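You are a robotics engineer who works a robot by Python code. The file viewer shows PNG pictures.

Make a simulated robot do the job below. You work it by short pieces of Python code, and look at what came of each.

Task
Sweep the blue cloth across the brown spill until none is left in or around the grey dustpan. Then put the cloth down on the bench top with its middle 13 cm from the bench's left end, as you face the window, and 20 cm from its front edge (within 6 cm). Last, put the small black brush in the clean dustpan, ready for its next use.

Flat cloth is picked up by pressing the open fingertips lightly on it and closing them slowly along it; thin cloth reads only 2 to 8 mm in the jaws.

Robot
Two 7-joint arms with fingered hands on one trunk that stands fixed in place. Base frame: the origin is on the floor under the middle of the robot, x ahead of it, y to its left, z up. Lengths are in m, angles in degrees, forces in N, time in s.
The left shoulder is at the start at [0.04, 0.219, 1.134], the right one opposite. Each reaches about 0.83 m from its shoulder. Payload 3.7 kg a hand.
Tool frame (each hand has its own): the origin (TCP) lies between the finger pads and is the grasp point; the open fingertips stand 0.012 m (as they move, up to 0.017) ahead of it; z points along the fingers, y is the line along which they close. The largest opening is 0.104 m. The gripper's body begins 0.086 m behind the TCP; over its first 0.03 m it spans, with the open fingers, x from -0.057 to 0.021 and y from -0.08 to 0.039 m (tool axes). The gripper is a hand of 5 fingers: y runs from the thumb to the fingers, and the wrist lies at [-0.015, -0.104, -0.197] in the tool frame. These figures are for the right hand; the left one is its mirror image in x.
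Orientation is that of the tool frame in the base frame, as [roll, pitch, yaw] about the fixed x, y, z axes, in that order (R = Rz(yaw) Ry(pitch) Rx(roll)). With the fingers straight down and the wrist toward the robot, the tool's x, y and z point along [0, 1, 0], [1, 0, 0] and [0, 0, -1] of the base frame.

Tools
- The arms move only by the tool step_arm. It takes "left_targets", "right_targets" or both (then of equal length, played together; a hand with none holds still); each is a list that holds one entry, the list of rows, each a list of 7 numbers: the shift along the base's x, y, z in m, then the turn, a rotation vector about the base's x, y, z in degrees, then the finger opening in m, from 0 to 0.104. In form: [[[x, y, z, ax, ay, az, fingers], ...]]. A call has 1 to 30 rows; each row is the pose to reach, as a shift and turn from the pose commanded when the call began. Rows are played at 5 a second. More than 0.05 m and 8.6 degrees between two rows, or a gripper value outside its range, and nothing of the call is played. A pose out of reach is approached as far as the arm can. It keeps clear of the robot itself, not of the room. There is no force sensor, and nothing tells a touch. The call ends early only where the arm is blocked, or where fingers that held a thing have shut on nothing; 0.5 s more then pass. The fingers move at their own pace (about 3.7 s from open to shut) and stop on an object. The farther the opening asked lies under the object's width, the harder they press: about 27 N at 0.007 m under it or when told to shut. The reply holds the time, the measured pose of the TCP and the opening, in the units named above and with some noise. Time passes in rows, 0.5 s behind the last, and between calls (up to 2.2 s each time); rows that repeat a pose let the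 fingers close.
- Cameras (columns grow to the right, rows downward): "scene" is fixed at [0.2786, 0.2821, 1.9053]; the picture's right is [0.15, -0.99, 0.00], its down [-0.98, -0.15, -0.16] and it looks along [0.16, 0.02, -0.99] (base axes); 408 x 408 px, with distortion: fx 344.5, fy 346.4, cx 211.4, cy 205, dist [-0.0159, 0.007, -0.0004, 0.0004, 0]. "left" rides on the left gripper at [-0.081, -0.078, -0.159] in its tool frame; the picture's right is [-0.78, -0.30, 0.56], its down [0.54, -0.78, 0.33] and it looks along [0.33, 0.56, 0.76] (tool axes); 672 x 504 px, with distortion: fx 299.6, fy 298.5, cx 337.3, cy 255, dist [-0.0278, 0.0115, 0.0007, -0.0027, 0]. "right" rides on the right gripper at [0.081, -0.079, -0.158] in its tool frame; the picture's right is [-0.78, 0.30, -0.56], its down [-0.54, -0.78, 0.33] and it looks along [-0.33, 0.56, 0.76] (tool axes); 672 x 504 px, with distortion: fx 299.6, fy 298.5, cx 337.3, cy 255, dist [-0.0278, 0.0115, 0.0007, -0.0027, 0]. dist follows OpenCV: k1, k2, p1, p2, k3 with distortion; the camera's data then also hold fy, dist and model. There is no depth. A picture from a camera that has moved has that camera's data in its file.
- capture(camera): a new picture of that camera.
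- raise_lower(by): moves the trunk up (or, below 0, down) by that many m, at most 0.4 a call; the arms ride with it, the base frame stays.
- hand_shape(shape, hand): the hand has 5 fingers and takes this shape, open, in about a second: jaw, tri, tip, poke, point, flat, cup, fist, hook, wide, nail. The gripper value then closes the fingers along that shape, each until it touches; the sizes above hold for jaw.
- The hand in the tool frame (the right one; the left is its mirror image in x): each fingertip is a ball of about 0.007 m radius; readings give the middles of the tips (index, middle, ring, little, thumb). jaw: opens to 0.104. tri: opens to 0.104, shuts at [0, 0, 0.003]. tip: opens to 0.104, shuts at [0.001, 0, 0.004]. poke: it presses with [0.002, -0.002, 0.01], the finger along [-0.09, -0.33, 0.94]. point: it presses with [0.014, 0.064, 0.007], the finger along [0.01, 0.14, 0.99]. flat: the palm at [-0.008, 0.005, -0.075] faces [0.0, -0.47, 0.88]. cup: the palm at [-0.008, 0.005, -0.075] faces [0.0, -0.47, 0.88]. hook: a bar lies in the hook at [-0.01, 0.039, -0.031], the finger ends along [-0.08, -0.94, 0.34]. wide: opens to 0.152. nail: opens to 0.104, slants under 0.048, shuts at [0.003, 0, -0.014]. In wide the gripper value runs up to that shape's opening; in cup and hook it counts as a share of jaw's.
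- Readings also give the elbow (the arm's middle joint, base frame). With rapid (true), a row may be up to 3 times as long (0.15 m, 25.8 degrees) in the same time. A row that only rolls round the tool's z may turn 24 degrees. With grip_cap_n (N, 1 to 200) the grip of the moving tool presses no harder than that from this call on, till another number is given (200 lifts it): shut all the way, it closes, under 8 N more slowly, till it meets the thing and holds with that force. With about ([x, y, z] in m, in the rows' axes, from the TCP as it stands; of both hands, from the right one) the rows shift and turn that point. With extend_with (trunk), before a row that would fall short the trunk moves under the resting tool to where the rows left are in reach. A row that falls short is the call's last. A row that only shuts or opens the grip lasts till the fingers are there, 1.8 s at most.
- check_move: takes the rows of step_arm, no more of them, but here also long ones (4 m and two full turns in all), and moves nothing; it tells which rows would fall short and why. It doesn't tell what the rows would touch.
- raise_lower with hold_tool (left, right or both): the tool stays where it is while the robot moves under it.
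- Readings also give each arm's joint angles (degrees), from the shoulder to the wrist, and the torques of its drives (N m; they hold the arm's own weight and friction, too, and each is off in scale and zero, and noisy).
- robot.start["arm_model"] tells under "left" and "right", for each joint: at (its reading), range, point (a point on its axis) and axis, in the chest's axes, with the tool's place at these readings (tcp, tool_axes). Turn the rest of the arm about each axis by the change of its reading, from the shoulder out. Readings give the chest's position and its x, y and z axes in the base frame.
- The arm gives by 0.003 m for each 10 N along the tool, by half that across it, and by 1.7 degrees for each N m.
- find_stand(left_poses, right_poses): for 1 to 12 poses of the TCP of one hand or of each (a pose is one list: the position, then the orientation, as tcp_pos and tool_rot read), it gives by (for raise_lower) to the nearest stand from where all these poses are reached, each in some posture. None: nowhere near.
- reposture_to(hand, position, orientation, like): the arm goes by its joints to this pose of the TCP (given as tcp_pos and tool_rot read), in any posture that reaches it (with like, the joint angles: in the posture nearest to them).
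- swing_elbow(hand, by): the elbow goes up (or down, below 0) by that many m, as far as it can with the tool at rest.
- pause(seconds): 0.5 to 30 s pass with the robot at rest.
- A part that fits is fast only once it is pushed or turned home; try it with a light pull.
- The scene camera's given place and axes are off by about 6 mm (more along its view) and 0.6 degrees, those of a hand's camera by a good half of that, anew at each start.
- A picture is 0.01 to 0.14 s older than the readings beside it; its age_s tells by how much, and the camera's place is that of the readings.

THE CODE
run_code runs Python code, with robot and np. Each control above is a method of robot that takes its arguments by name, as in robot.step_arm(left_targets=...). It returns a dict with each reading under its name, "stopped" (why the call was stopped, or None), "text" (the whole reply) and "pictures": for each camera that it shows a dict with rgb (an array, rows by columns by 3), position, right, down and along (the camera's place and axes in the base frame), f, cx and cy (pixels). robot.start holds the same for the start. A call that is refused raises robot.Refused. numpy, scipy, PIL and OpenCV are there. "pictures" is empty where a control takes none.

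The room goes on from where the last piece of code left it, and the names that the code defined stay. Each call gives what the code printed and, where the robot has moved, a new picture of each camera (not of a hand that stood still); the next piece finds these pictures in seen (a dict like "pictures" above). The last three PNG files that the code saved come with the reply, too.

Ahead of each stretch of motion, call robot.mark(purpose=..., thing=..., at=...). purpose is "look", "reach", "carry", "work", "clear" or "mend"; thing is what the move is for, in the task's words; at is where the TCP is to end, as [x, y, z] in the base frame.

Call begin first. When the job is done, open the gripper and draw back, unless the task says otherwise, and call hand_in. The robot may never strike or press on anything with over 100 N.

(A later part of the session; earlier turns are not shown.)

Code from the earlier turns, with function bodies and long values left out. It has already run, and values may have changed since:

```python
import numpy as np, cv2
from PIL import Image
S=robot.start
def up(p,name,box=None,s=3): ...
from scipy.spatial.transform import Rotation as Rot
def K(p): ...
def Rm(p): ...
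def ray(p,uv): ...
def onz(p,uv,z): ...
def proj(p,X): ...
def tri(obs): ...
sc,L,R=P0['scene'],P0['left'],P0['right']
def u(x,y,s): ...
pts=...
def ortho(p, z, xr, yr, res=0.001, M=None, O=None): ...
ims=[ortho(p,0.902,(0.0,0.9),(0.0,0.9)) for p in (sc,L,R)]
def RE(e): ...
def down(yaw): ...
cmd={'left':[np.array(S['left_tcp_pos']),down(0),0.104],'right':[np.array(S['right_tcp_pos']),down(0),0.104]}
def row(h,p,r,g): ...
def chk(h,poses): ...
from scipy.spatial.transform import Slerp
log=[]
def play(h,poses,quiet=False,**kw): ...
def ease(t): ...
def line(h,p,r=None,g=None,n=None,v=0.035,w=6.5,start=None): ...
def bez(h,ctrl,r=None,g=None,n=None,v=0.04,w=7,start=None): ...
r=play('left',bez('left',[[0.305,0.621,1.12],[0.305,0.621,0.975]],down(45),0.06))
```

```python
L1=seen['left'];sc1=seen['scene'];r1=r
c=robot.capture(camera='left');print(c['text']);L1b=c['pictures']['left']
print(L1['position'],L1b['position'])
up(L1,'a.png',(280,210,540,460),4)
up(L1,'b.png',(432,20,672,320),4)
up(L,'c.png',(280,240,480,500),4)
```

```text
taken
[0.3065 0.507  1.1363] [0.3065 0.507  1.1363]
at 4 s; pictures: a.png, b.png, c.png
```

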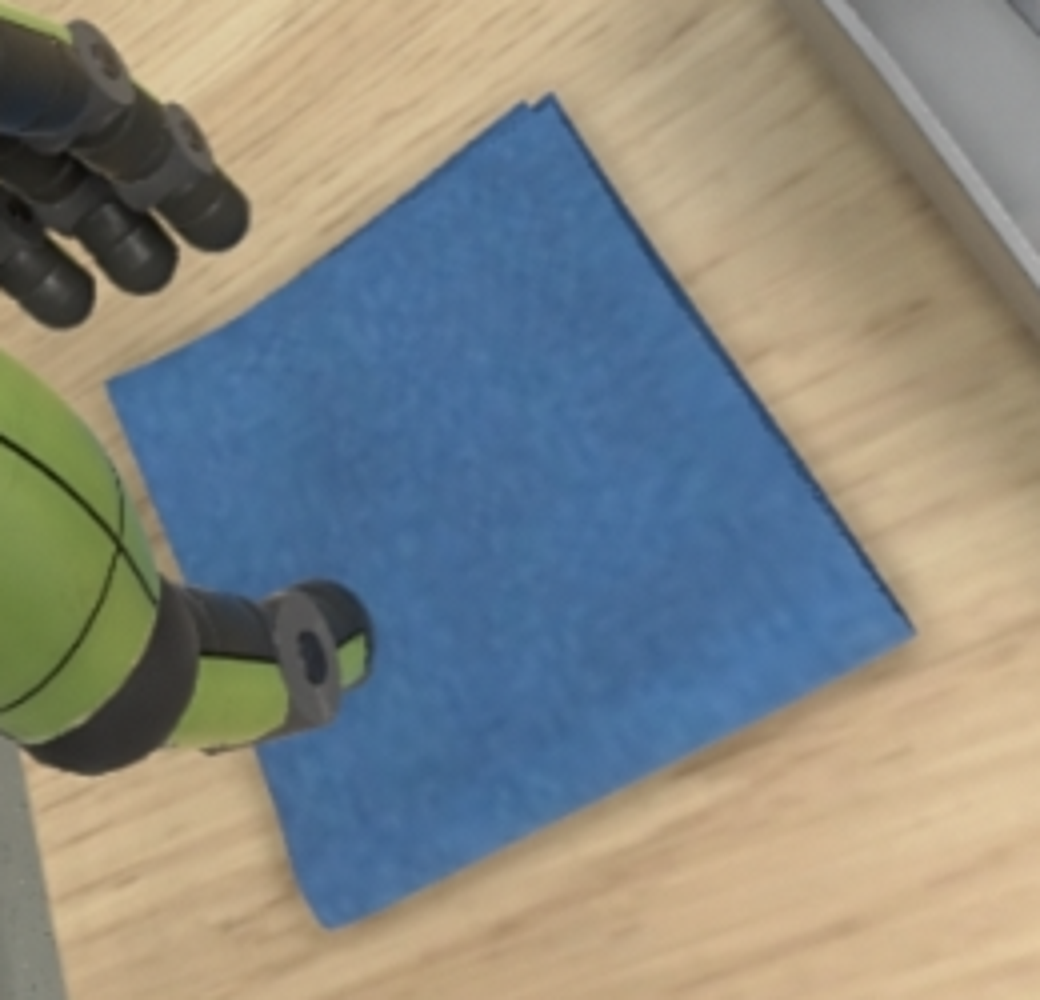

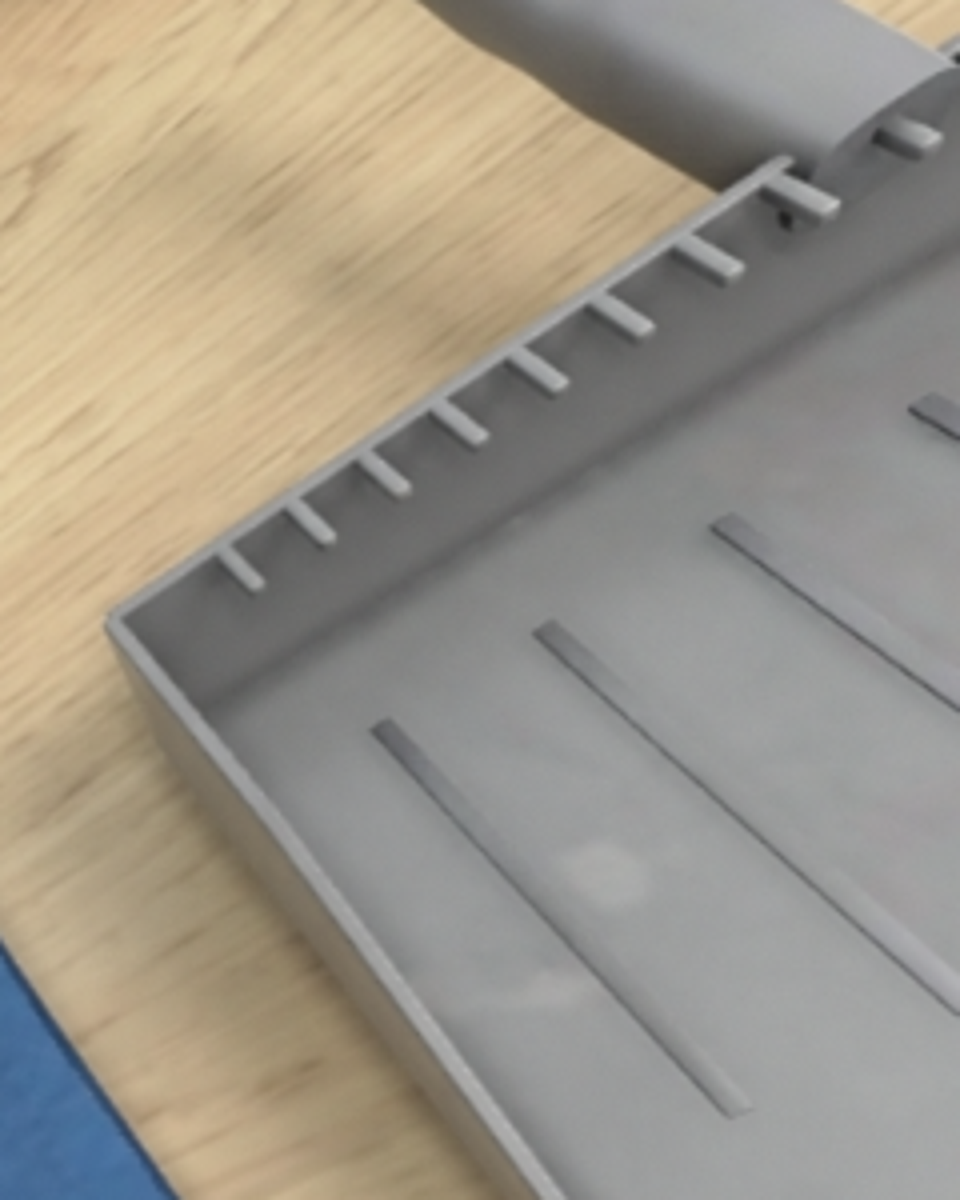

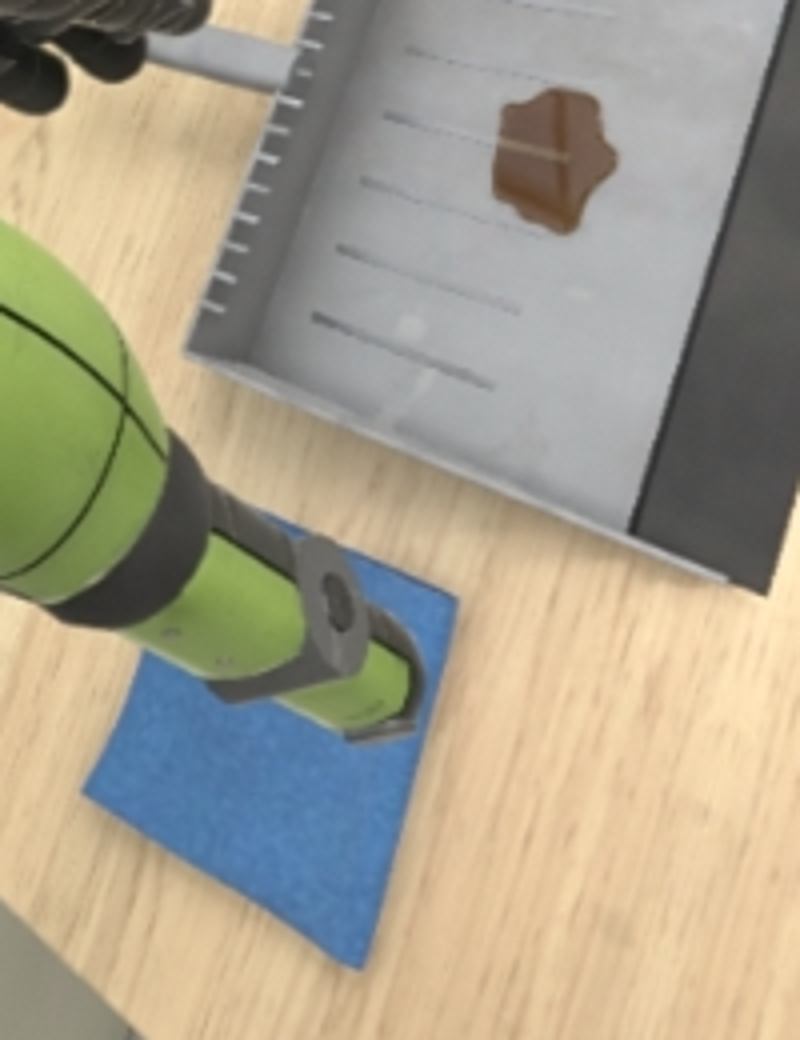

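```python
def uc(x,y,s,o): return u(x,y,s)+np.array(o)
A=lambda x,y:(L1,uc(x,y,4,(280,210))); B=lambda x,y:(L1,uc(x,y,4,(432,20))); C=lambda x,y:(L,uc(x,y,4,(280,240)))
pts['clothcorner']=[(sc,u(205,706,3)),C(82,792),A(106,382)]
pts['clothFR']=[C(459,598),A(916,632)]
pts['clothFL']=[C(362,969),A(330,930)]
pts['clothBR']=[(sc,u(307,624,3)),A(552,93)]
pts['backL']=[(sc,u(341,588,3)),C(184,352),B(107,620)]
pts['rib1a']=[C(312,317),B(380,722)]
pts['rib1b']=[C(496,388),B(742,1113)]
pts['rib2a']=[C(336,248),B(542,626)]
pts['rib3a']=[C(360,180),B(721,520)]
pts['rib4a']=[C(384,115),B(920,401)]
pts['spot']=[C(411,326),B(606,875)]
pts['knot']=[(sc,u(239,522,3)),(L1,np.array([368,150.]))]
for k,o in pts.items(): print(k,*tri(o))
from scipy.optimize import least_squares
def camname(p):
    if p['f']>320: return 0
    return 2 if p is R else 1
def corr(p,x):
    i=camname(p);d=x[6*i:6*i+6];q=dict(p);M=Rm(p)
    q['position']=np.array(p['position'])+M@d[:3];M2=M@Rot.from_rotvec(d[3:]).as_matrix()
    q['right'],q['down'],q['along']=M2.T;return q
sig=np.r_[.004,.004,.006,[np.radians(.4)]*3,[.0022]*3,[np.radians(.22)]*3,[.0022]*3,[np.radians(.22)]*3]
known=[]
def BA():
    ks=list(pts);X0=np.array([tri(pts[k])[0] for k in ks])
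    def f(x):
        e=[x[:18]/sig];X=x[18:].reshape(-1,3)
        for k,Xi in zip(ks,X):
            for p,uv in pts[k]: e.append((proj(corr(p,x),Xi)[0]-uv)/0.6)
        for p,uv,Xi,s in known: e.append((proj(corr(p,x),Xi)[0]-uv)/s)
        return np.concatenate(e)
    s=least_squares(f,np.r_[np.zeros(18),X0.ravel()],x_scale=0.01,loss='soft_l1',f_scale=2)
    cov=np.linalg.inv(s.jac.T@s.jac);sd=np.sqrt(np.diag(cov))[18:].reshape(-1,3)
    print('cost',s.cost,(s.x[:18]/sig).round(1))
    for k,Xi,d in zip(ks,s.x[18:].reshape(-1,3),sd): print(k,Xi,d)
    return s.x[:18],dict(zip(ks,s.x[18:].reshape(-1,3)))
cx_,PT=BA()
def tipsW(r,h='left'): return RE(r[h+'_tool_rot']).apply(r[h+'_fingertips'])+np.array(r[h+'_tcp_pos'])
print((proj(L1,tipsW(r1))-[280,210]+.5)*4);print((proj(corr(L1,cx_),tipsW(r1))-[280,210]+.5)*4)
```

```text
lipR [0.4436 0.2639 0.8986] [array([ 2.4, -0.6]), array([-2.3,  1.2]), array([-4.5,  0.2])]
lipL [0.2743 0.4356 0.8908] [array([ 0.5, -0.2]), array([-0.6,  1. ])]
backR [0.5915 0.4122 0.951 ] [array([ 2.2, -1.3]), array([-1.1,  0.7]), array([-5.5, -0.1])]
backL [0.4224 0.5828 0.9485] [array([ 0.6, -0.6]), array([0.2, 2.4]), array([ 0.3, -2.6])]
clothcorner [0.2968 0.6977 0.9232] [array([ 0.6, -1.1]), array([0.5, 2.4]), array([-0.9, -0.2])]
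green [0.7606 0.1799 0.9841] [array([3. , 0.1]), array([-2.4,  0.4]), array([-3.4, -0.5])]
spill [0.4355 0.4289 0.907 ] [array([1. , 0.1]), array([-1.6,  1. ])]
screw [0.6086 0.352  0.91  ] [array([ 2. , -0.7]), array([-1.2,  0.8]), array([-3.3, -0.3])]
screw2 [0.7019 0.4442 0.9079] [array([ 2.2, -0.7]), array([-1.1,  1.3]), array([-3. , -0.9])]
lipRin [0.4736 0.295  0.9057] [array([ 1.8, -0.8]), array([-0.8,  1.2]), array([-3.7, -0.3])]
tray [ 0.8132 -0.0529  0.9136] [array([2.5, 0.3]), array([-2.7, -1.7])]
tray2 [ 0.911  -0.1542  0.926 ] [array([2.6, 0.6]), array([-2.4, -1.9])]
clothFR [0.3078 0.5286 0.9085] [array([-0. ,  1.7]), array([ 2.4, -2.5])]
clothFL [0.2186 0.6063 0.9133] [array([-0.1,  0.1]), array([0.3, 0. ])]
clothBR [0.3879 0.6221 0.9049] [array([ 0.7, -0.2]), array([-2.4,  0.6])]
rib1a [0.4301 0.5454 0.9008] [array([0.9, 0.9]), array([-0.4, -2.7])]
rib1b [0.3679 0.485  0.9039] [array([0.6, 1.4]), array([ 1.2, -3.5])]
rib2a [0.4517 0.524  0.9   ] [array([1. , 0.9]), array([-0.6, -3. ])]
rib3a [0.4732 0.5022 0.8995] [array([1.1, 0.8]), array([-0.8, -3.3])]
rib4a [0.4939 0.4806 0.8999] [array([1. , 0.7]), array([-0.8, -3. ])]
spot [0.4052 0.507  0.9004] [array([1. , 1.5]), array([ 0.4, -4.2])]
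knot [0.4794 0.712  0.9007] [array([ 0.6, -0.3]), array([-1.6,  0.7])]
cost 14.296616157819471 [ 0.7 -0.2 -1.7 -0.1  0.8  1.   1.  -0.2 -0.7 -1.2  0.3 -2.2 -0.7  0.8
 -0.  -0.7 -0.3 -0.3]
lipR [0.4416 0.2588 0.9014] [0.0023 0.0016 0.0051]
lipL [0.2738 0.4336 0.8719] [0.002  0.0057 0.0306]
backR [0.5931 0.4094 0.9475] [0.0038 0.0022 0.0049]
backL [0.4244 0.5822 0.943 ] [0.0024 0.0022 0.0041]
clothcorner [0.2963 0.6972 0.9179] [0.0014 0.0037 0.0048]
green [0.7662 0.175  0.9783] [0.0058 0.0025 0.0049]
spill [0.4395 0.426  0.8923] [0.0037 0.0023 0.0091]
screw [0.6083 0.3486 0.9082] [0.004  0.002  0.0053]
screw2 [0.7031 0.4418 0.9041] [0.0052 0.0027 0.0056]
lipRin [0.472  0.2908 0.9069] [0.0026 0.0016 0.0051]
tray [ 0.8231 -0.0653  0.9006] [0.0087 0.005  0.0084]
tray2 [ 0.9251 -0.1707  0.9112] [0.0103 0.0066 0.0085]
clothFR [0.3072 0.5267 0.9012] [0.0013 0.0012 0.0039]
clothFL [0.2141 0.6079 0.9007] [0.0014 0.0015 0.0034]
clothBR [0.3904 0.619  0.9015] [0.0031 0.0044 0.0087]
rib1a [0.4273 0.5418 0.9043] [0.0026 0.0016 0.0045]
rib1b [0.3678 0.4821 0.9022] [0.0017 0.0012 0.0035]
rib2a [0.4487 0.5208 0.9034] [0.0026 0.0015 0.004 ]
rib3a [0.4702 0.4995 0.9027] [0.0026 0.0014 0.0036]
rib4a [0.4912 0.4784 0.9031] [0.0026 0.0015 0.0033]
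spot [0.4039 0.5042 0.9006] [0.0021 0.0013 0.004 ]
knot [0.4821 0.7106 0.8975] [0.0032 0.0042 0.0049]
[[222.8597 205.8363]
 [150.8239 257.3819]
 [ 69.8598 289.3134]
 [-33.5183 307.551 ]
 [335.8684 627.7714]]
[[209.1565 202.9639]
 [137.5706 253.4492]
 [ 57.0902 284.4335]
 [-45.8776 301.7054]
 [314.782  622.0154]]
at 4 s; pictures: none, as the robot has not moved
```

```python
tw=tipsW(r1)
known=[(L1,A(212,213)[1],tw[0],1.0),(L1,A(141,258)[1],tw[1],1.0),(L1,A(59,292)[1],tw[2],1.0)]
cx_,PT=BA()
xr,yr=(0.15,0.55),(0.40,0.80)
o0=ortho(corr(L,cx_),0.9,xr,yr,0.0005);o1=ortho(corr(L1,cx_),0.9,xr,yr,0.0005);o2=ortho(corr(sc1,cx_),0.9,xr,yr,0.0005)
Image.fromarray(o0).save('a.png');Image.fromarray(o1).save('b.png');Image.fromarray(o2).save('c.png')
def hp(im,s1,s2):
    g=im.astype(np.float32).mean(2);return cv2.GaussianBlur(g,(0,0),s1)-cv2.GaussianBlur(g,(0,0),s2)
h0,h1=hp(o0,1,10),hp(o1,2.5,10)
for i in range(60,760,50):
    s=''
    for j in range(60,760,50):
        w=36;m=22
        T=h1[i-w:i+w,j-w:j+w];I=h0[i-w-m:i+w+m,j-w-m:j+w+m]
        cc=cv2.matchTemplate(I,T,cv2.TM_CCOEFF_NORMED);a,b=np.unravel_index(cc.argmax(),cc.shape)
        s+=f'{a-m:3d},{b-m:3d}({cc.max():.1f}) ' if cc.max()>0.6 and T.std()>0.1 else '     .       '
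    print(i,s)
```

```text
cost 15.252493076149726 [ 0.8 -0.2 -1.9 -0.   0.8  1.1  0.8 -0.9 -0.9 -1.4  0.  -1.8 -0.5  0.6
 -0.  -0.7 -0.2 -0. ]
lipR [0.4424 0.2587 0.902 ] [0.0023 0.0013 0.0051]
lipL [0.2745 0.4339 0.8719] [0.0018 0.0058 0.0308]
backR [0.5941 0.4093 0.9481] [0.0038 0.0019 0.0049]
backL [0.4254 0.5826 0.9437] [0.0021 0.002  0.0039]
clothcorner [0.2972 0.6974 0.9193] [0.0007 0.0037 0.0044]
green [0.7672 0.1747 0.9786] [0.0059 0.0021 0.0049]
spill [0.4403 0.426  0.8931] [0.0036 0.0021 0.009 ]
screw [0.6093 0.3485 0.9086] [0.0039 0.0016 0.0053]
screw2 [0.7043 0.4417 0.9045] [0.0051 0.0024 0.0057]
lipRin [0.4728 0.2907 0.9075] [0.0025 0.0013 0.0051]
tray [ 0.8241 -0.0658  0.9009] [0.0087 0.0049 0.0084]
tray2 [ 0.9262 -0.1714  0.9115] [0.0104 0.0065 0.0086]
clothFR [0.308  0.5272 0.9016] [0.0007 0.0011 0.0034]
clothFL [0.2148 0.6085 0.9015] [0.001  0.0014 0.0027]
clothBR [0.3912 0.6192 0.9027] [0.0029 0.0044 0.0087]
rib1a [0.4285 0.5422 0.9045] [0.0022 0.0015 0.0043]
rib1b [0.3688 0.4823 0.9025] [0.0011 0.001  0.003 ]
rib2a [0.4499 0.5212 0.9036] [0.0021 0.0013 0.0036]
rib3a [0.4715 0.4998 0.9029] [0.0022 0.0012 0.0032]
rib4a [0.4924 0.4786 0.9032] [0.0021 0.0013 0.0029]
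spot [0.405  0.5045 0.9008] [0.0016 0.0011 0.0036]
knot [0.4831 0.7109 0.8983] [0.0031 0.0041 0.0049]
60      .            .            .            .            .       -22, 20(0.6)  -2,  0(0.9)  -2,  0(0.9)  -2,  0(0.9)   4,-12(0.9)   7,-15(0.7)      .            .            .       
110      .            .            .            .            .            .        -4,  2(0.9)  -2,  0(0.9)   0, -7(0.9)   2,-10(0.7)   3,-13(0.9)      .            .            .       
160      .            .            .            .            .            .            .        16,-22(0.9) -22, 15(0.8)  -1, -8(0.9)  -6, -4(0.7)  -3, -1(0.7)      .            .       
210      .            .            .            .            .            .            .        12,-20(0.8)      .        -3, -3(0.8)  -1, -1(0.9)   0,  1(0.8)      .            .       
260      .            .            .            .            .            .            .            .        16,-13(0.6)  -1,  0(0.7)  -1,  0(0.9)  -2, -1(0.9)      .            .       
310      .            .            .            .            .            .            .         0,  0(0.8)      .        22, -3(0.7)  -1,  1(0.7)  -2, -1(0.9)      .            .       
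360      .            .            .            .            .            .            .         0, -2(0.7)   0, -1(0.9)  11,-12(0.6)  22,  3(0.7)      .            .            .       
410      .            .            .            .            .            .            .            .         0, -1(0.8)   0,  0(0.9)   8, -9(0.8)  22,  9(0.8)      .            .       
460      .            .            .            .        10,-12(0.8)      .            .            .            .       -13,-15(0.8)   0, -1(0.9)   6, -6(0.8)      .            .       
510      .            .            .        -5,  1(0.8)  -3, -1(0.9)      .            .            .            .            .         0, -1(0.8)   1, -1(0.9)   1, -6(0.6)      .       
560      .            .            .            .            .            .            .            .        21,-22(0.7)      .         0,  1(0.9)      .            .            .       
610      .            .            .            .            .            .            .        -2, -1(0.8)  -1,  0(0.8)   0,  0(0.8)      .            .            .            .       
660      .            .            .            .            .            .        -1,  1(0.9)  -1,  0(0.9)      .            .            .            .            .            .       
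710      .            .            .            .            .            .            .            .            .            .            .            .            .            .
at 4 s; pictures: a.png, b.png, c.png
```

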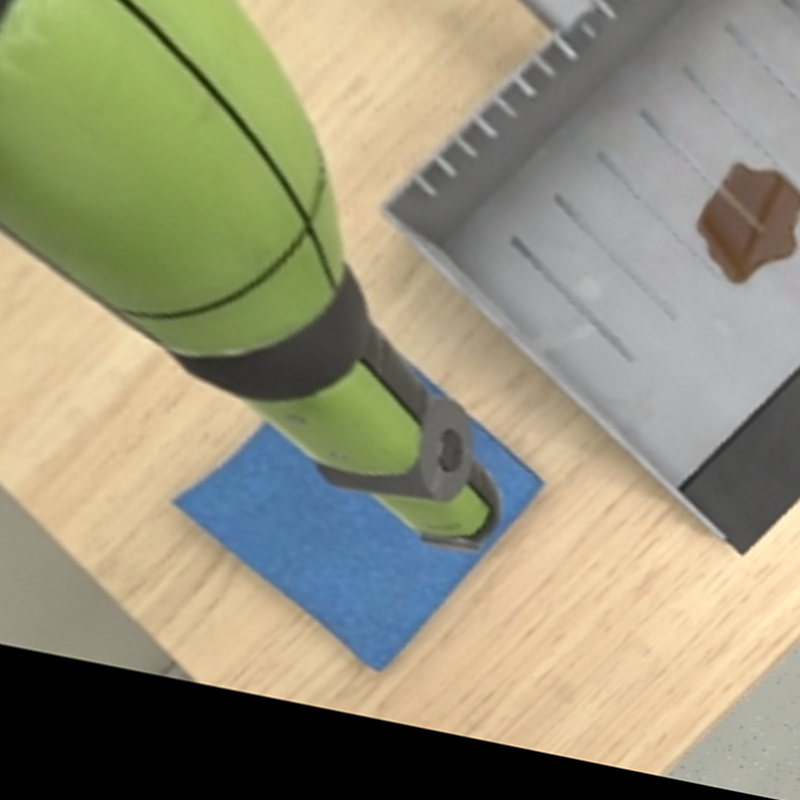

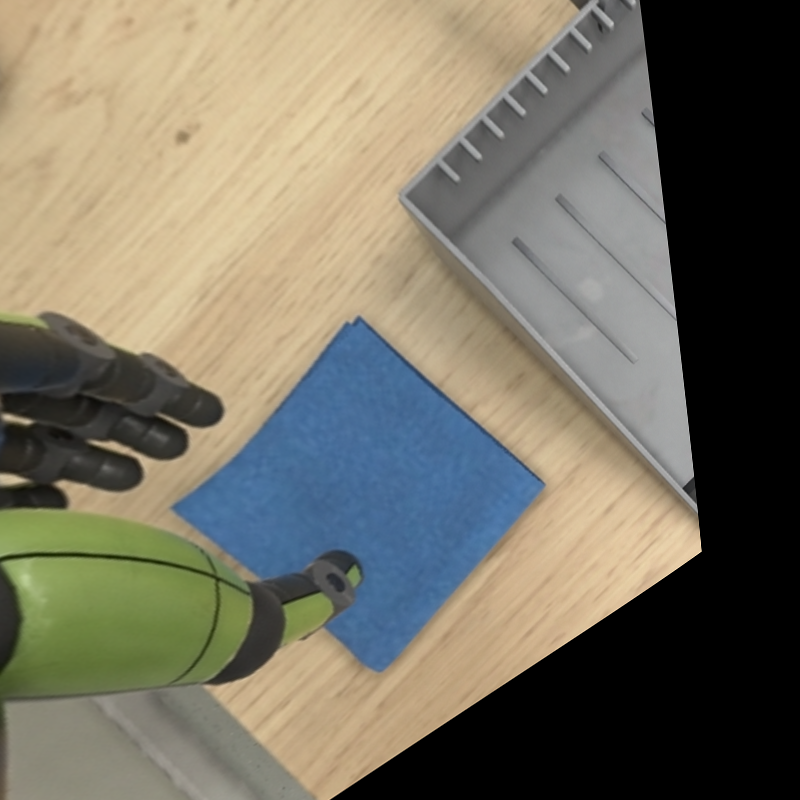

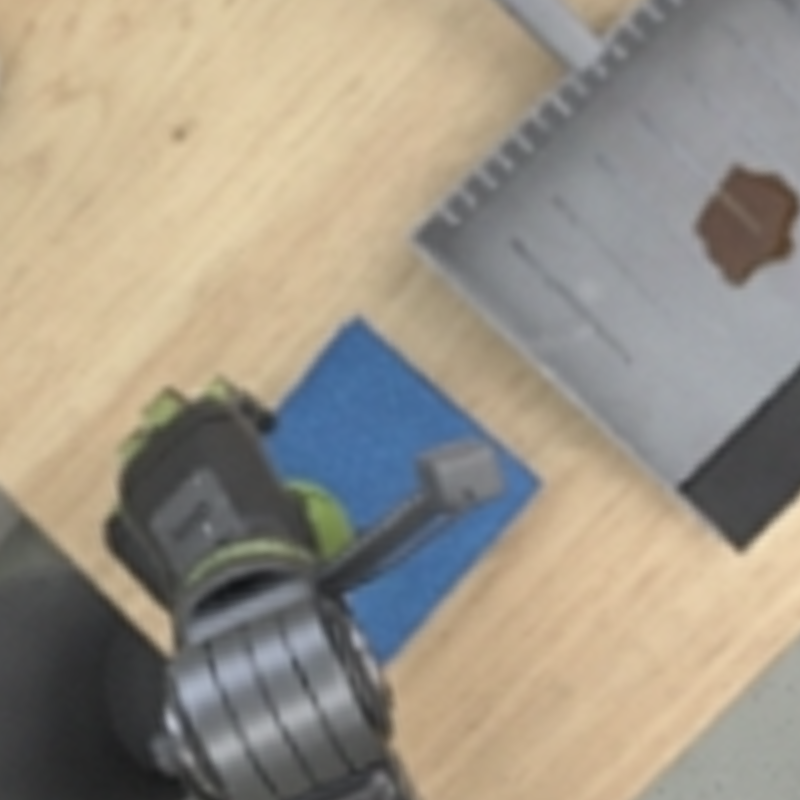

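```python
AM=S['arm_model']['left']
def fk(q):
    T=np.eye(4);ax=[];pt=[]
    for a,p,q0,qi in zip(AM['axis'],AM['point'],AM['at'],q):
        a=np.array(a)/np.linalg.norm(a);p=np.array(p)
        ax.append(T[:3,:3]@a);pt.append(T[:3,:3]@p+T[:3,3])
        Rr=Rot.from_rotvec(a*np.radians(qi-q0)).as_matrix();D=np.eye(4);D[:3,:3]=Rr;D[:3,3]=p-Rr@p;T=T@D
    tcp=T[:3,:3]@np.array(AM['tcp'])+T[:3,3]
    J=np.array([np.cross(a,tcp-p) for a,p in zip(ax,pt)])
    return tcp,J,np.array(pt),np.array(ax)
robot.mark(purpose='reach',thing='blue cloth',at=[0.305,0.612,0.911])
ra=play('left',line('left',[0.305,0.613,0.918],down(47),n=5))
rb=play('left',line('left',[0.305,0.613,0.9095],n=3))
print(fk(rb['left_joint angles'])[1][:,2], np.array(rb['left_joint torques'])-ra['left_joint torques'])
```

```text
t 4.9 cmd [0.305 0.613 0.918] tcp [0.306, 0.6112, 0.9204] [-179.9, -0.2, 137.0] w 0.0592
  tips [[-0.0063, 0.0366, 0.0035], [0.0112, 0.0367, 0.0043], [0.0273, 0.0382, 0.0003], [0.0416, 0.039, -0.012], [0.0003, -0.038, 0.003]]
  q [-17.8, 50.5, 53.0, 112.5, 39.4, -95.1, 26.8] tau [3.21, 9.75, 3.87, 4.47, -0.23, 1.05, -0.16] chest [-0.0004, 0.0019, 1.1337]
t 5.8 cmd [0.305  0.613  0.9095] tcp [0.307, 0.6119, 0.9143] [179.9, -0.1, 137.0] w 0.0595
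  tips [[-0.0063, 0.0366, 0.0035], [0.0111, 0.0379, 0.004], [0.0273, 0.0382, 0.0003], [0.0416, 0.039, -0.012], [-0.0003, -0.037, 0.0035]]
  q [-18.1, 49.6, 52.6, 112.5, 38.7, -93.9, 26.6] tau [1.87, 8.0, 2.94, 3.82, -0.1, 0.01, -0.21] chest [-0.0003, 0.0011, 1.1332]
[ 0.2657  0.3717  0.2812  0.2082 -0.0376  0.0994  0.009 ] [-1.34 -1.75 -0.93 -0.65  0.13 -1.04 -0.05]
at 6 s; pictures: scene, left
```

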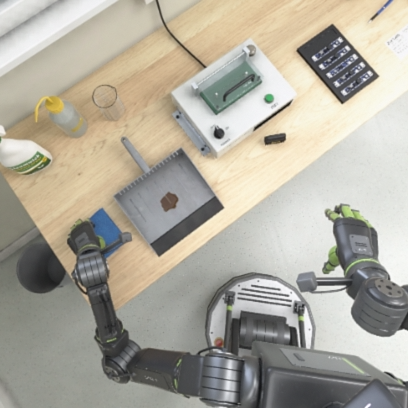

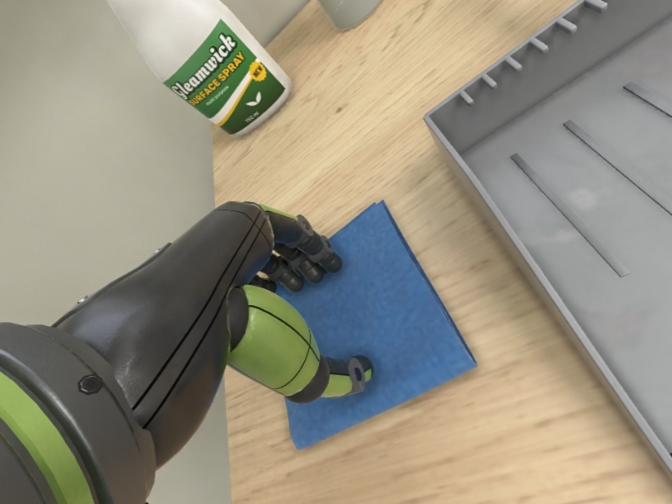

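```python
p,rr,_=cmd['left']
r=play('left',[(p,rr,g) for g in [0.055,0.05,0.045,0.04,0.035,0.03,0.025,0.02,0.015,0.01,0.005,0,0]])
```

```text
t 9.9 cmd [0.305  0.613  0.9095] tcp [0.3046, 0.6129, 0.9142] [179.8, -0.1, 137.0] w 0.0082
  tips [[-0.0092, 0.0132, 0.004], [0.0108, 0.012, 0.0031], [0.0274, 0.0077, 0.0016], [0.0429, 0.0105, -0.0118], [-0.002, -0.0041, 0.0003]]
  q [-18.1, 49.6, 52.8, 112.5, 38.7, -93.9, 26.6] tau [2.24, 8.13, 2.3, 3.78, 0.21, 0.02, -0.14] chest [-0.0006, 0.0013, 1.1331]
at 10 s; pictures: scene, left
```

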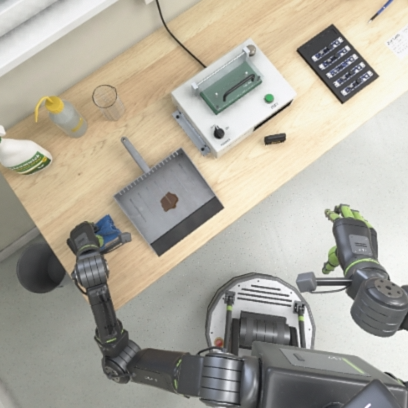

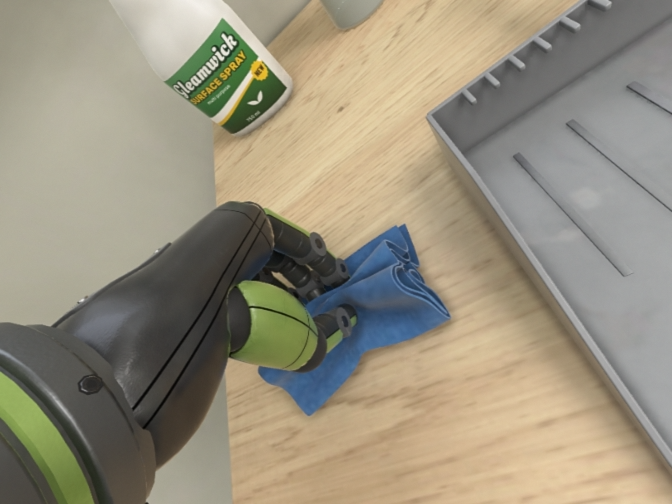

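```python
a=np.radians(44.5);dv=np.array([np.cos(a),np.sin(a),0]);lv=np.array([-np.sin(a),np.cos(a),0]);O=np.array([0.3585,0.3455,0])
def pan(d,l,z): return O+d*dv+l*lv+np.array([0,0,z])
tgt=pan(0.07,-0.003,0.975)
robot.mark(purpose='carry',thing='blue cloth',at=list(map(float,pan(0.07,-0.003,0.915))))
path=bez('left',[[0.305,0.613,1.03],[0.32,0.58,1.05],[tgt[0],tgt[1],1.04],tgt],down(45))
print(np.array([q[0] for q in path]))
r=play('left',path)
```

```text
[[0.305  0.613  0.9153]
 [0.3052 0.6125 0.9316]
 [0.3064 0.6099 0.9561]
 [0.3106 0.601  0.9858]
 [0.3209 0.5792 1.0121]
 [0.3365 0.5467 1.0263]
 [0.3536 0.5109 1.0305]
 [0.3704 0.4759 1.0281]
 [0.3857 0.444  1.0208]
 [0.3983 0.4177 1.0096]
 [0.4069 0.3999 0.9949]
 [0.4103 0.393  0.9808]
 [0.4105 0.3924 0.975 ]]
t 13.2 cmd [0.4105 0.3924 0.975 ] tcp [0.4096, 0.3918, 0.9772] [-180.0, -0.1, 135.0] w 0.0022
  tips [[-0.0064, 0.011, 0.0037], [0.0121, 0.0119, 0.0058], [0.0279, 0.0041, -0.0006], [0.0413, 0.0061, -0.012], [0.0039, -0.0016, -0.0002]]
  q [-26.7, 109.1, 27.1, 127.6, 65.6, -81.4, 96.6] tau [7.52, 6.8, 4.46, -0.61, -0.58, -0.23, -0.06] chest [-0.0005, 0.0026, 1.1338]
at 13 s; pictures: scene, left
```

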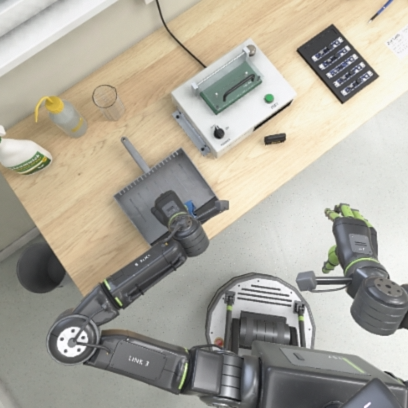

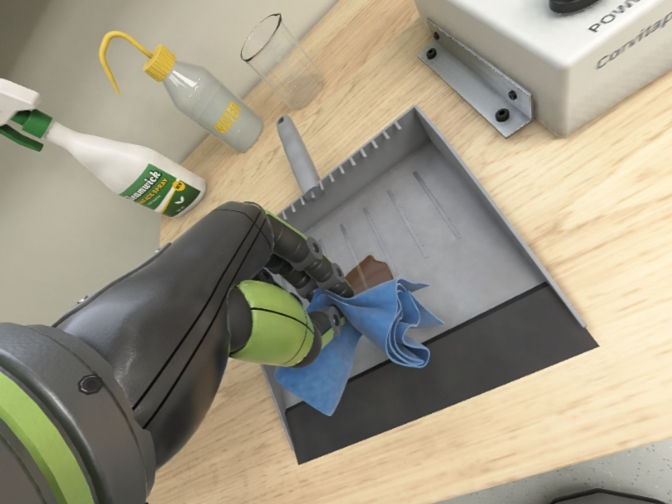

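```python
L2=seen['left'];r2=r
up(L2,'a.png',(250,220,470,430),5)
Mp=np.array([dv,lv,[0,0,1]]).T
def opan(p,z=0.902,res=0.0004): return ortho(corr(p,cx_),z,(-0.06,0.26),(-0.18,0.18),res,Mp,O)
o0=opan(L);o1=opan(L2)
Image.fromarray(o0).save('b.png');Image.fromarray(o1).save('c.png')
for z in np.arange(0.894,0.912,0.001):
    h0,h1=hp(opan(L,z),1,10),hp(opan(L2,z),2,10)
    out=[]
    for (i0,i1,j0,j1) in [(190,390,560,700),(520,560,640,730),(630,670,500,730),(690,760,500,800)]:
        m=20;cc=cv2.matchTemplate(h0[i0-m:i1+m,j0-m:j1+m],h1[i0:i1,j0:j1],cv2.TM_CCOEFF_NORMED);a_,b_=np.unravel_index(cc.argmax(),cc.shape)
        out.append((int(a_-m),int(b_-m),round(float(cc.max()),2)))
    print(round(z,3),out)
```

```text
0.894 [(2, 13, 0.62), (-2, 12, 0.99), (-3, -20, 0.99), (-4, 9, 0.2)]
0.895 [(1, 11, 0.63), (-2, 15, 0.99), (-3, 9, 1.0), (-3, 7, 0.2)]
0.896 [(1, 10, 0.65), (-2, 15, 0.99), (-3, 18, 0.99), (-3, 7, 0.2)]
0.897 [(1, 9, 0.66), (-2, 14, 0.99), (-2, -20, 0.99), (-2, 5, 0.2)]
0.898 [(1, 8, 0.67), (-1, 7, 0.99), (-2, 7, 1.0), (-2, 4, 0.2)]
0.899 [(0, 7, 0.68), (-1, 6, 0.99), (-2, 15, 0.99), (-1, 3, 0.2)]
0.9 [(0, 6, 0.69), (-1, 6, 0.99), (-1, -20, 0.99), (-1, 2, 0.2)]
0.901 [(-1, 5, 0.7), (-1, 5, 0.99), (-1, 5, 1.0), (0, 0, 0.2)]
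0.902 [(-1, 4, 0.71), (-1, 5, 0.99), (-1, 12, 0.99), (0, 0, 0.2)]
0.903 [(-2, 3, 0.72), (-1, 5, 0.99), (0, -20, 0.99), (1, -2, 0.2)]
0.904 [(-2, 2, 0.73), (-1, 6, 0.99), (0, 3, 1.0), (1, -3, 0.2)]
0.905 [(-3, 1, 0.75), (-1, 5, 0.99), (0, 8, 0.99), (2, -4, 0.2)]
0.906 [(-4, 0, 0.76), (0, 0, 0.99), (1, -16, 1.0), (2, -5, 0.2)]
0.907 [(-4, -1, 0.77), (0, -1, 0.99), (1, 1, 1.0), (3, -6, 0.21)]
0.908 [(-4, -2, 0.78), (0, -2, 0.99), (2, -20, 0.99), (3, -7, 0.21)]
0.909 [(-4, -3, 0.79), (0, -2, 0.99), (2, -17, 1.0), (4, -8, 0.21)]
0.91 [(-5, -4, 0.79), (0, -3, 0.99), (2, -1, 1.0), (4, -9, 0.21)]
0.911 [(-5, -5, 0.79), (0, -3, 0.99), (3, -20, 0.99), (5, -10, 0.22)]
0.912 [(-6, -6, 0.79), (0, -4, 0.99), (3, -10, 1.0), (5, -11, 0.22)]
at 13 s; pictures: a.png, b.png, c.png
```

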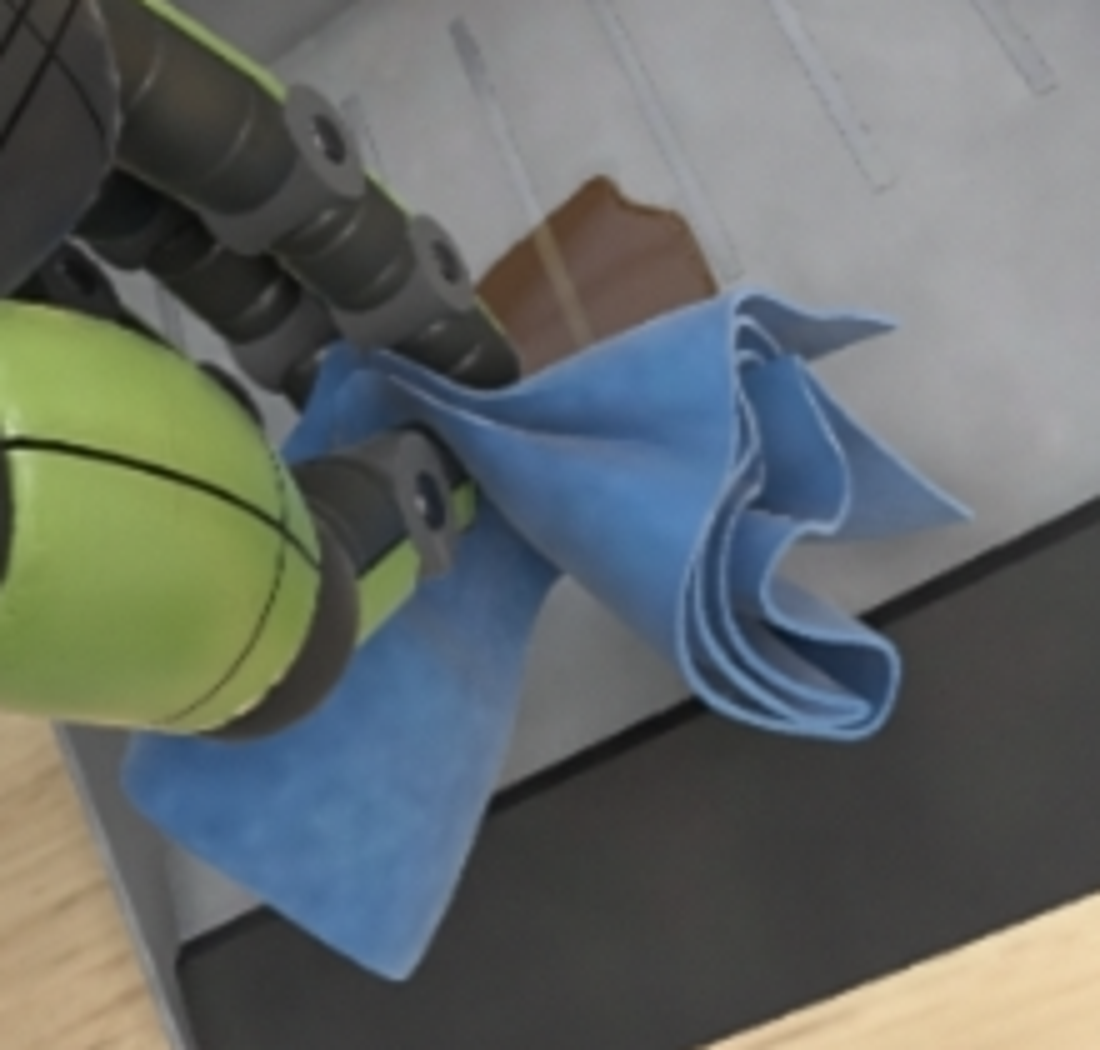

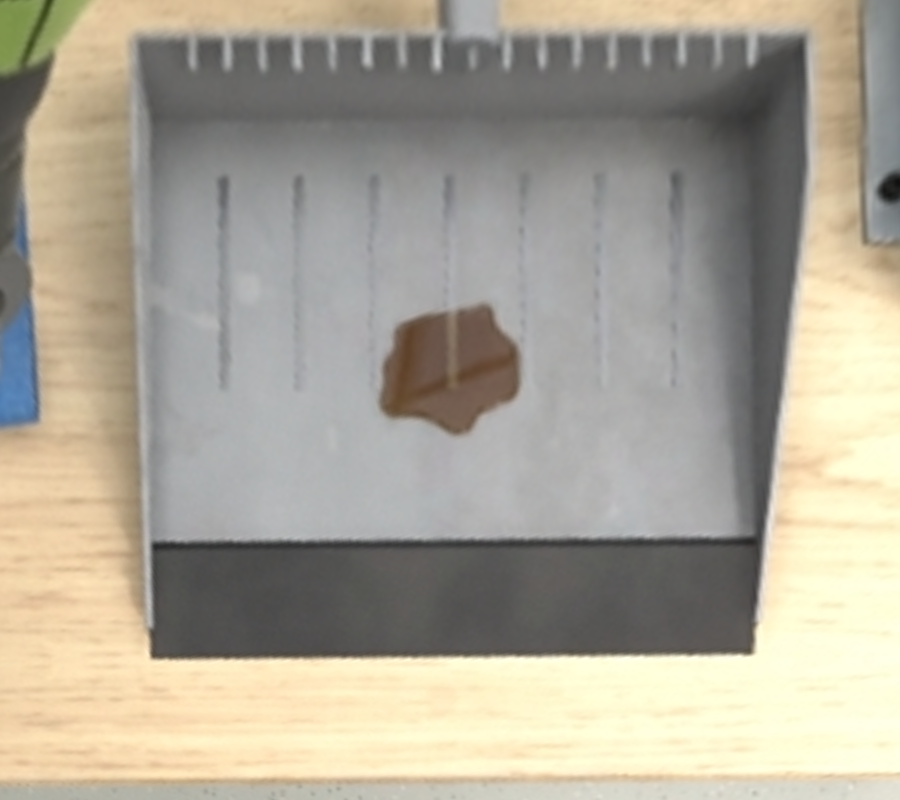

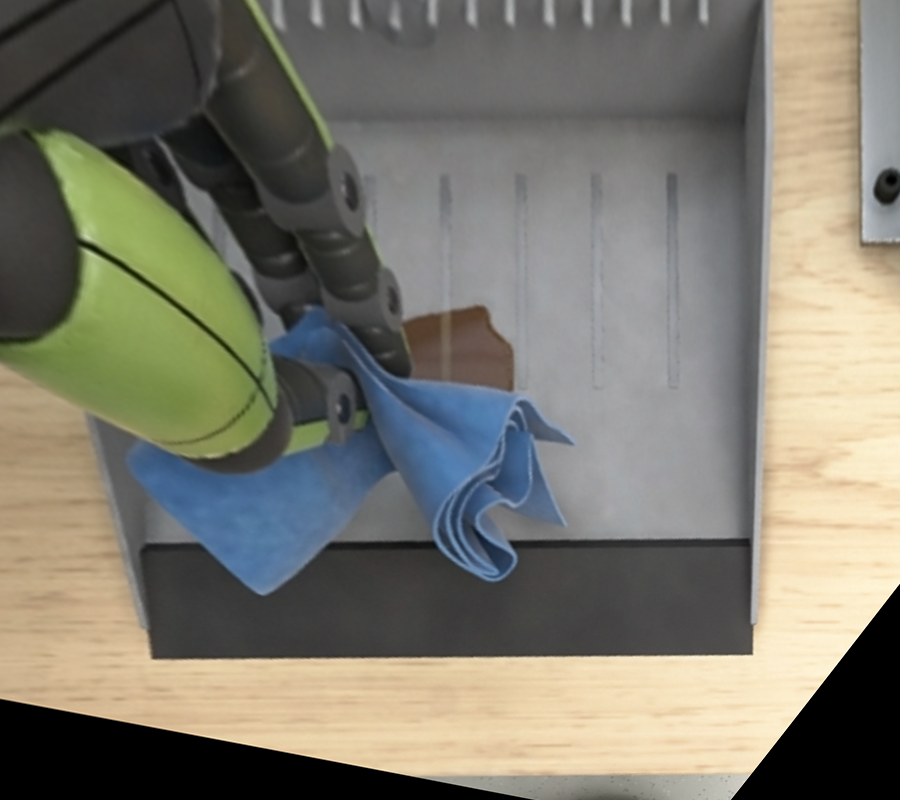

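```python
robot.mark(purpose='work',thing='brown spill',at=list(map(float,pan(0.162,-0.003,0.918))))
ra=play('left',line('left',pan(0.072,-0.003,0.9165),n=6))
La=robot.capture(camera='left')['pictures']['left'];up(La,'a.png',(200,120,620,450),2.5)
err=ra['left_tcp_pos'][2]-0.9165
print(err)
if err<0.0055:
    rb=play('left',line('left',pan(0.162,-0.003,0.9165),n=10))
```

```text
t 15.1 cmd [0.412  0.3938 0.9165] tcp [0.4112, 0.3924, 0.9245] [179.7, 0.0, 135.0] w 0.0027
  tips [[-0.0064, 0.011, 0.0037], [0.0121, 0.0119, 0.0058], [0.0279, 0.0041, -0.0006], [0.0413, 0.0061, -0.012], [0.0039, -0.0016, -0.0002]]
  q [-35.4, 110.1, 24.2, 127.7, 56.7, -75.4, 103.8] tau [4.82, 5.92, 2.5, 1.22, 0.26, 0.21, -0.11] chest [0.001, 0.0012, 1.1328]
0.008000000000000007
at 15 s; pictures: scene, left, a.png
```

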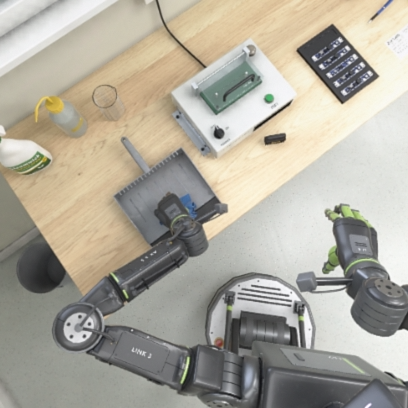

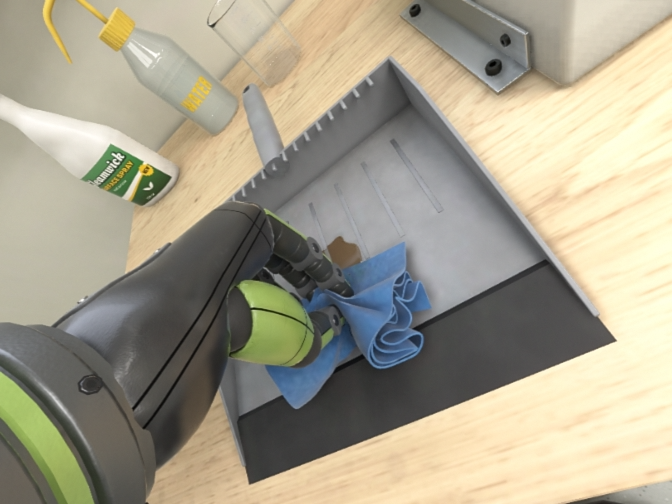

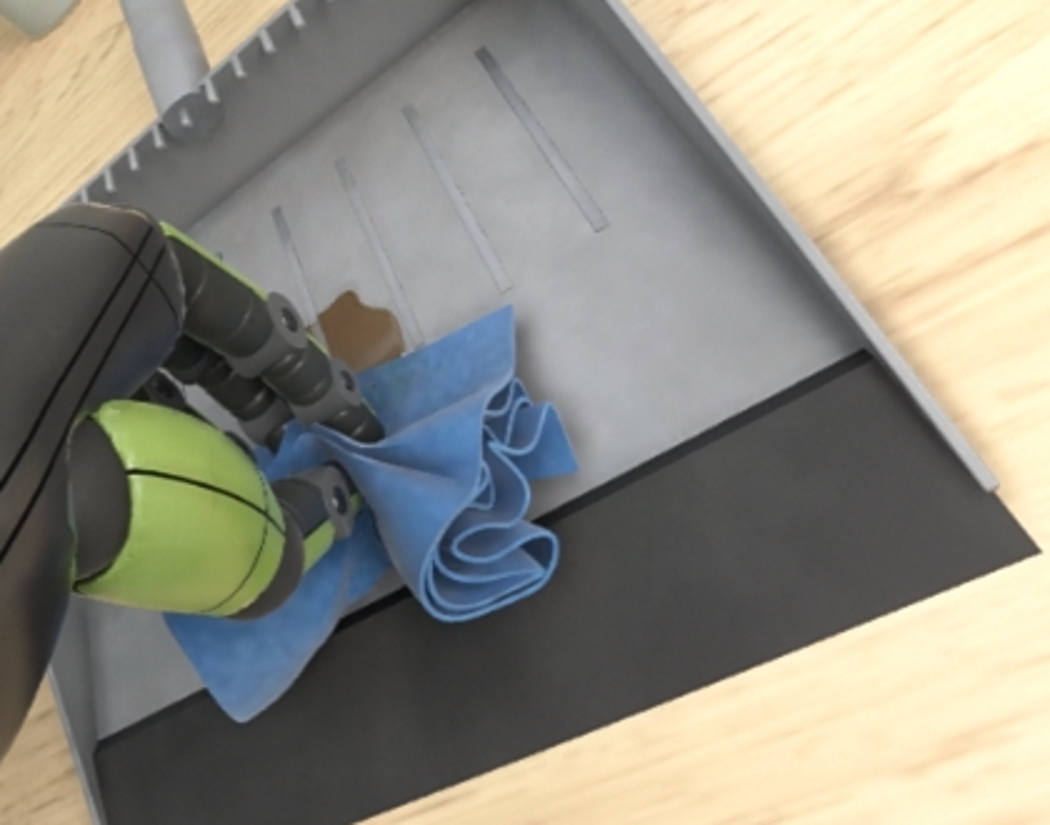

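```python
def panshift(p):
    a0=cv2.cvtColor(opan(sc1,res=0.0005),cv2.COLOR_RGB2GRAY);a1=cv2.cvtColor(opan(p,res=0.0005),cv2.COLOR_RGB2GRAY)
    out=[]
    for d,l in [(0.222,0.128),(0.222,-0.118),(0,-0.12),(0,0.12)]:
        i=int((0.26-d)/0.0005);j=int((0.18-l)/0.0005);w=30;m=44
        cc=cv2.matchTemplate(a1[i-w-m:i+w+m,j-w-m:j+w+m],a0[i-w:i+w,j-w:j+w],cv2.TM_CCOEFF_NORMED);a_,b_=np.unravel_index(cc.argmax(),cc.shape)
        out.append((float(-(a_-m)*.5),float(-(b_-m)*.5),round(float(cc.max()),2)))
    return out
print(panshift(seen['scene']))
p0,rr,g=cmd['left']
ds=0.072+(0.115-0.072)*ease(np.arange(1,7)/6)
rb=play('left',[(pan(d,-0.003,0.920),rr,0) for d in ds])
ps=panshift(robot.capture(camera='scene')['pictures']['scene']);print(ps)
if max(abs(ps[0][0]),abs(ps[1][0]))<5 and min(ps[0][2],ps[1][2])>0.9:
    rc=play('left',line('left',pan(0.162,-0.003,0.9195),n=6))
    print(panshift(robot.capture(camera='scene')['pictures']['scene']))
```

```text
[(0.0, 0.0, 1.0), (0.0, 0.0, 1.0), (-14.5, -6.5, 0.96), (-3.0, -22.0, 0.6)]
t 16.6 cmd [0.4426 0.424  0.92  ] tcp [0.4422, 0.4231, 0.9243] [179.9, -0.1, 135.0] w 0.0027
  tips [[-0.0064, 0.011, 0.0037], [0.0121, 0.0119, 0.0058], [0.0279, 0.0041, -0.0006], [0.0413, 0.0061, -0.012], [0.0039, -0.0016, -0.0002]]
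  q [-37.0, 111.4, 24.4, 118.6, 58.9, -69.8, 97.5] tau [7.09, 5.77, 3.37, -0.41, -0.36, -0.07, -0.14] chest [0.0013, 0.0014, 1.1327]
[(0.5, 0.5, 0.99), (0.0, 0.0, 1.0), (0.0, 0.0, 1.0), (-10.5, -22.0, 0.61)]
t 18.1 cmd [0.4761 0.4569 0.9195] tcp [0.4757, 0.4545, 0.9235] [180.0, -0.1, 135.0] w 0.0027
  tips [[-0.0064, 0.011, 0.0037], [0.0121, 0.0119, 0.0058], [0.0279, 0.0041, -0.0006], [0.0413, 0.0061, -0.012], [0.0039, -0.0016, -0.0002]]
  q [-40.4, 113.9, 25.3, 108.3, 62.1, -63.4, 91.3] tau [7.7, 6.22, 3.67, -0.9, -0.34, -0.07, -0.15] chest [0.001, 0.0012, 1.1344]
[(0.0, 1.0, 0.99), (0.0, 0.0, 1.0), (0.0, 0.0, 1.0), (0.0, 0.0, 1.0)]
at 18 s; pictures: scene, left
```

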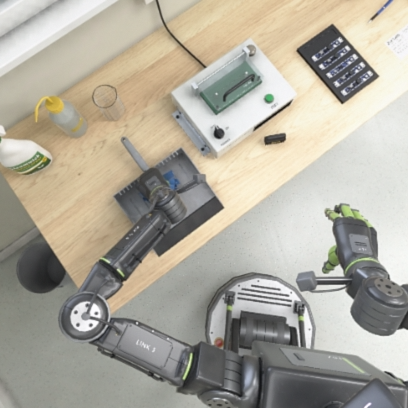

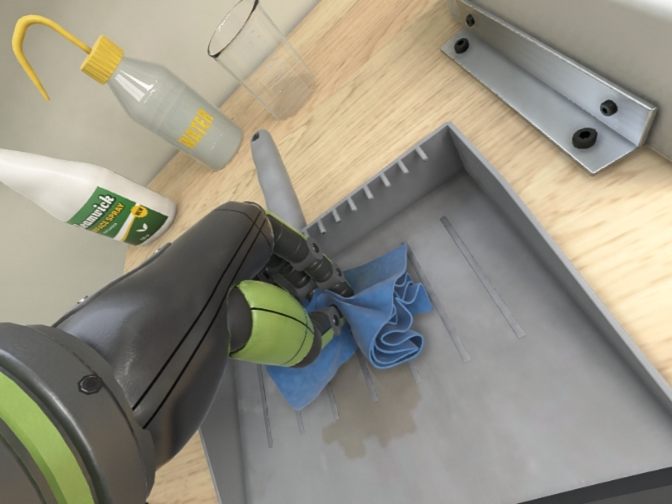

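```python
def brown(im,gain=8):
    f=cv2.GaussianBlur(im.astype(np.float32),(0,0),1.2);return np.clip(100+(f[...,0]-f[...,2])*gain,0,255).astype(np.uint8)
def show(p,name):
    o=opan(p,res=0.0005);Image.fromarray(np.hstack([o,np.dstack([brown(o)]*3)])).save(name)
L3=seen['left'];show(L3,'a.png')
robot.mark(purpose='work',thing='brown spill',at=list(map(float,pan(0.072,-0.003,0.92))))
rc=play('left',line('left',pan(0.072,-0.003,0.919),n=9))
c=robot.capture(camera='left')['pictures']['left'];show(c,'b.png')
print(panshift(robot.capture(camera='scene')['pictures']['scene']))
```

```text
t 20.2 cmd [0.412  0.3938 0.919 ] tcp [0.4141, 0.3924, 0.9236] [179.7, 0.0, 135.0] w 0.0027
  tips [[-0.0064, 0.011, 0.0037], [0.0121, 0.0119, 0.0058], [0.0279, 0.0041, -0.0006], [0.0413, 0.0061, -0.012], [0.0039, -0.0016, -0.0002]]
  q [-35.7, 110.2, 24.8, 127.3, 57.0, -75.5, 103.5] tau [6.37, 5.71, 3.25, 0.89, 0.16, -0.09, -0.17] chest [0.0009, 0.0012, 1.134]
[(0.0, 0.0, 1.0), (0.0, 0.0, 1.0), (-12.5, -8.0, 0.96), (14.5, -22.0, 0.67)]
at 20 s; pictures: scene, left, a.png, b.png
```

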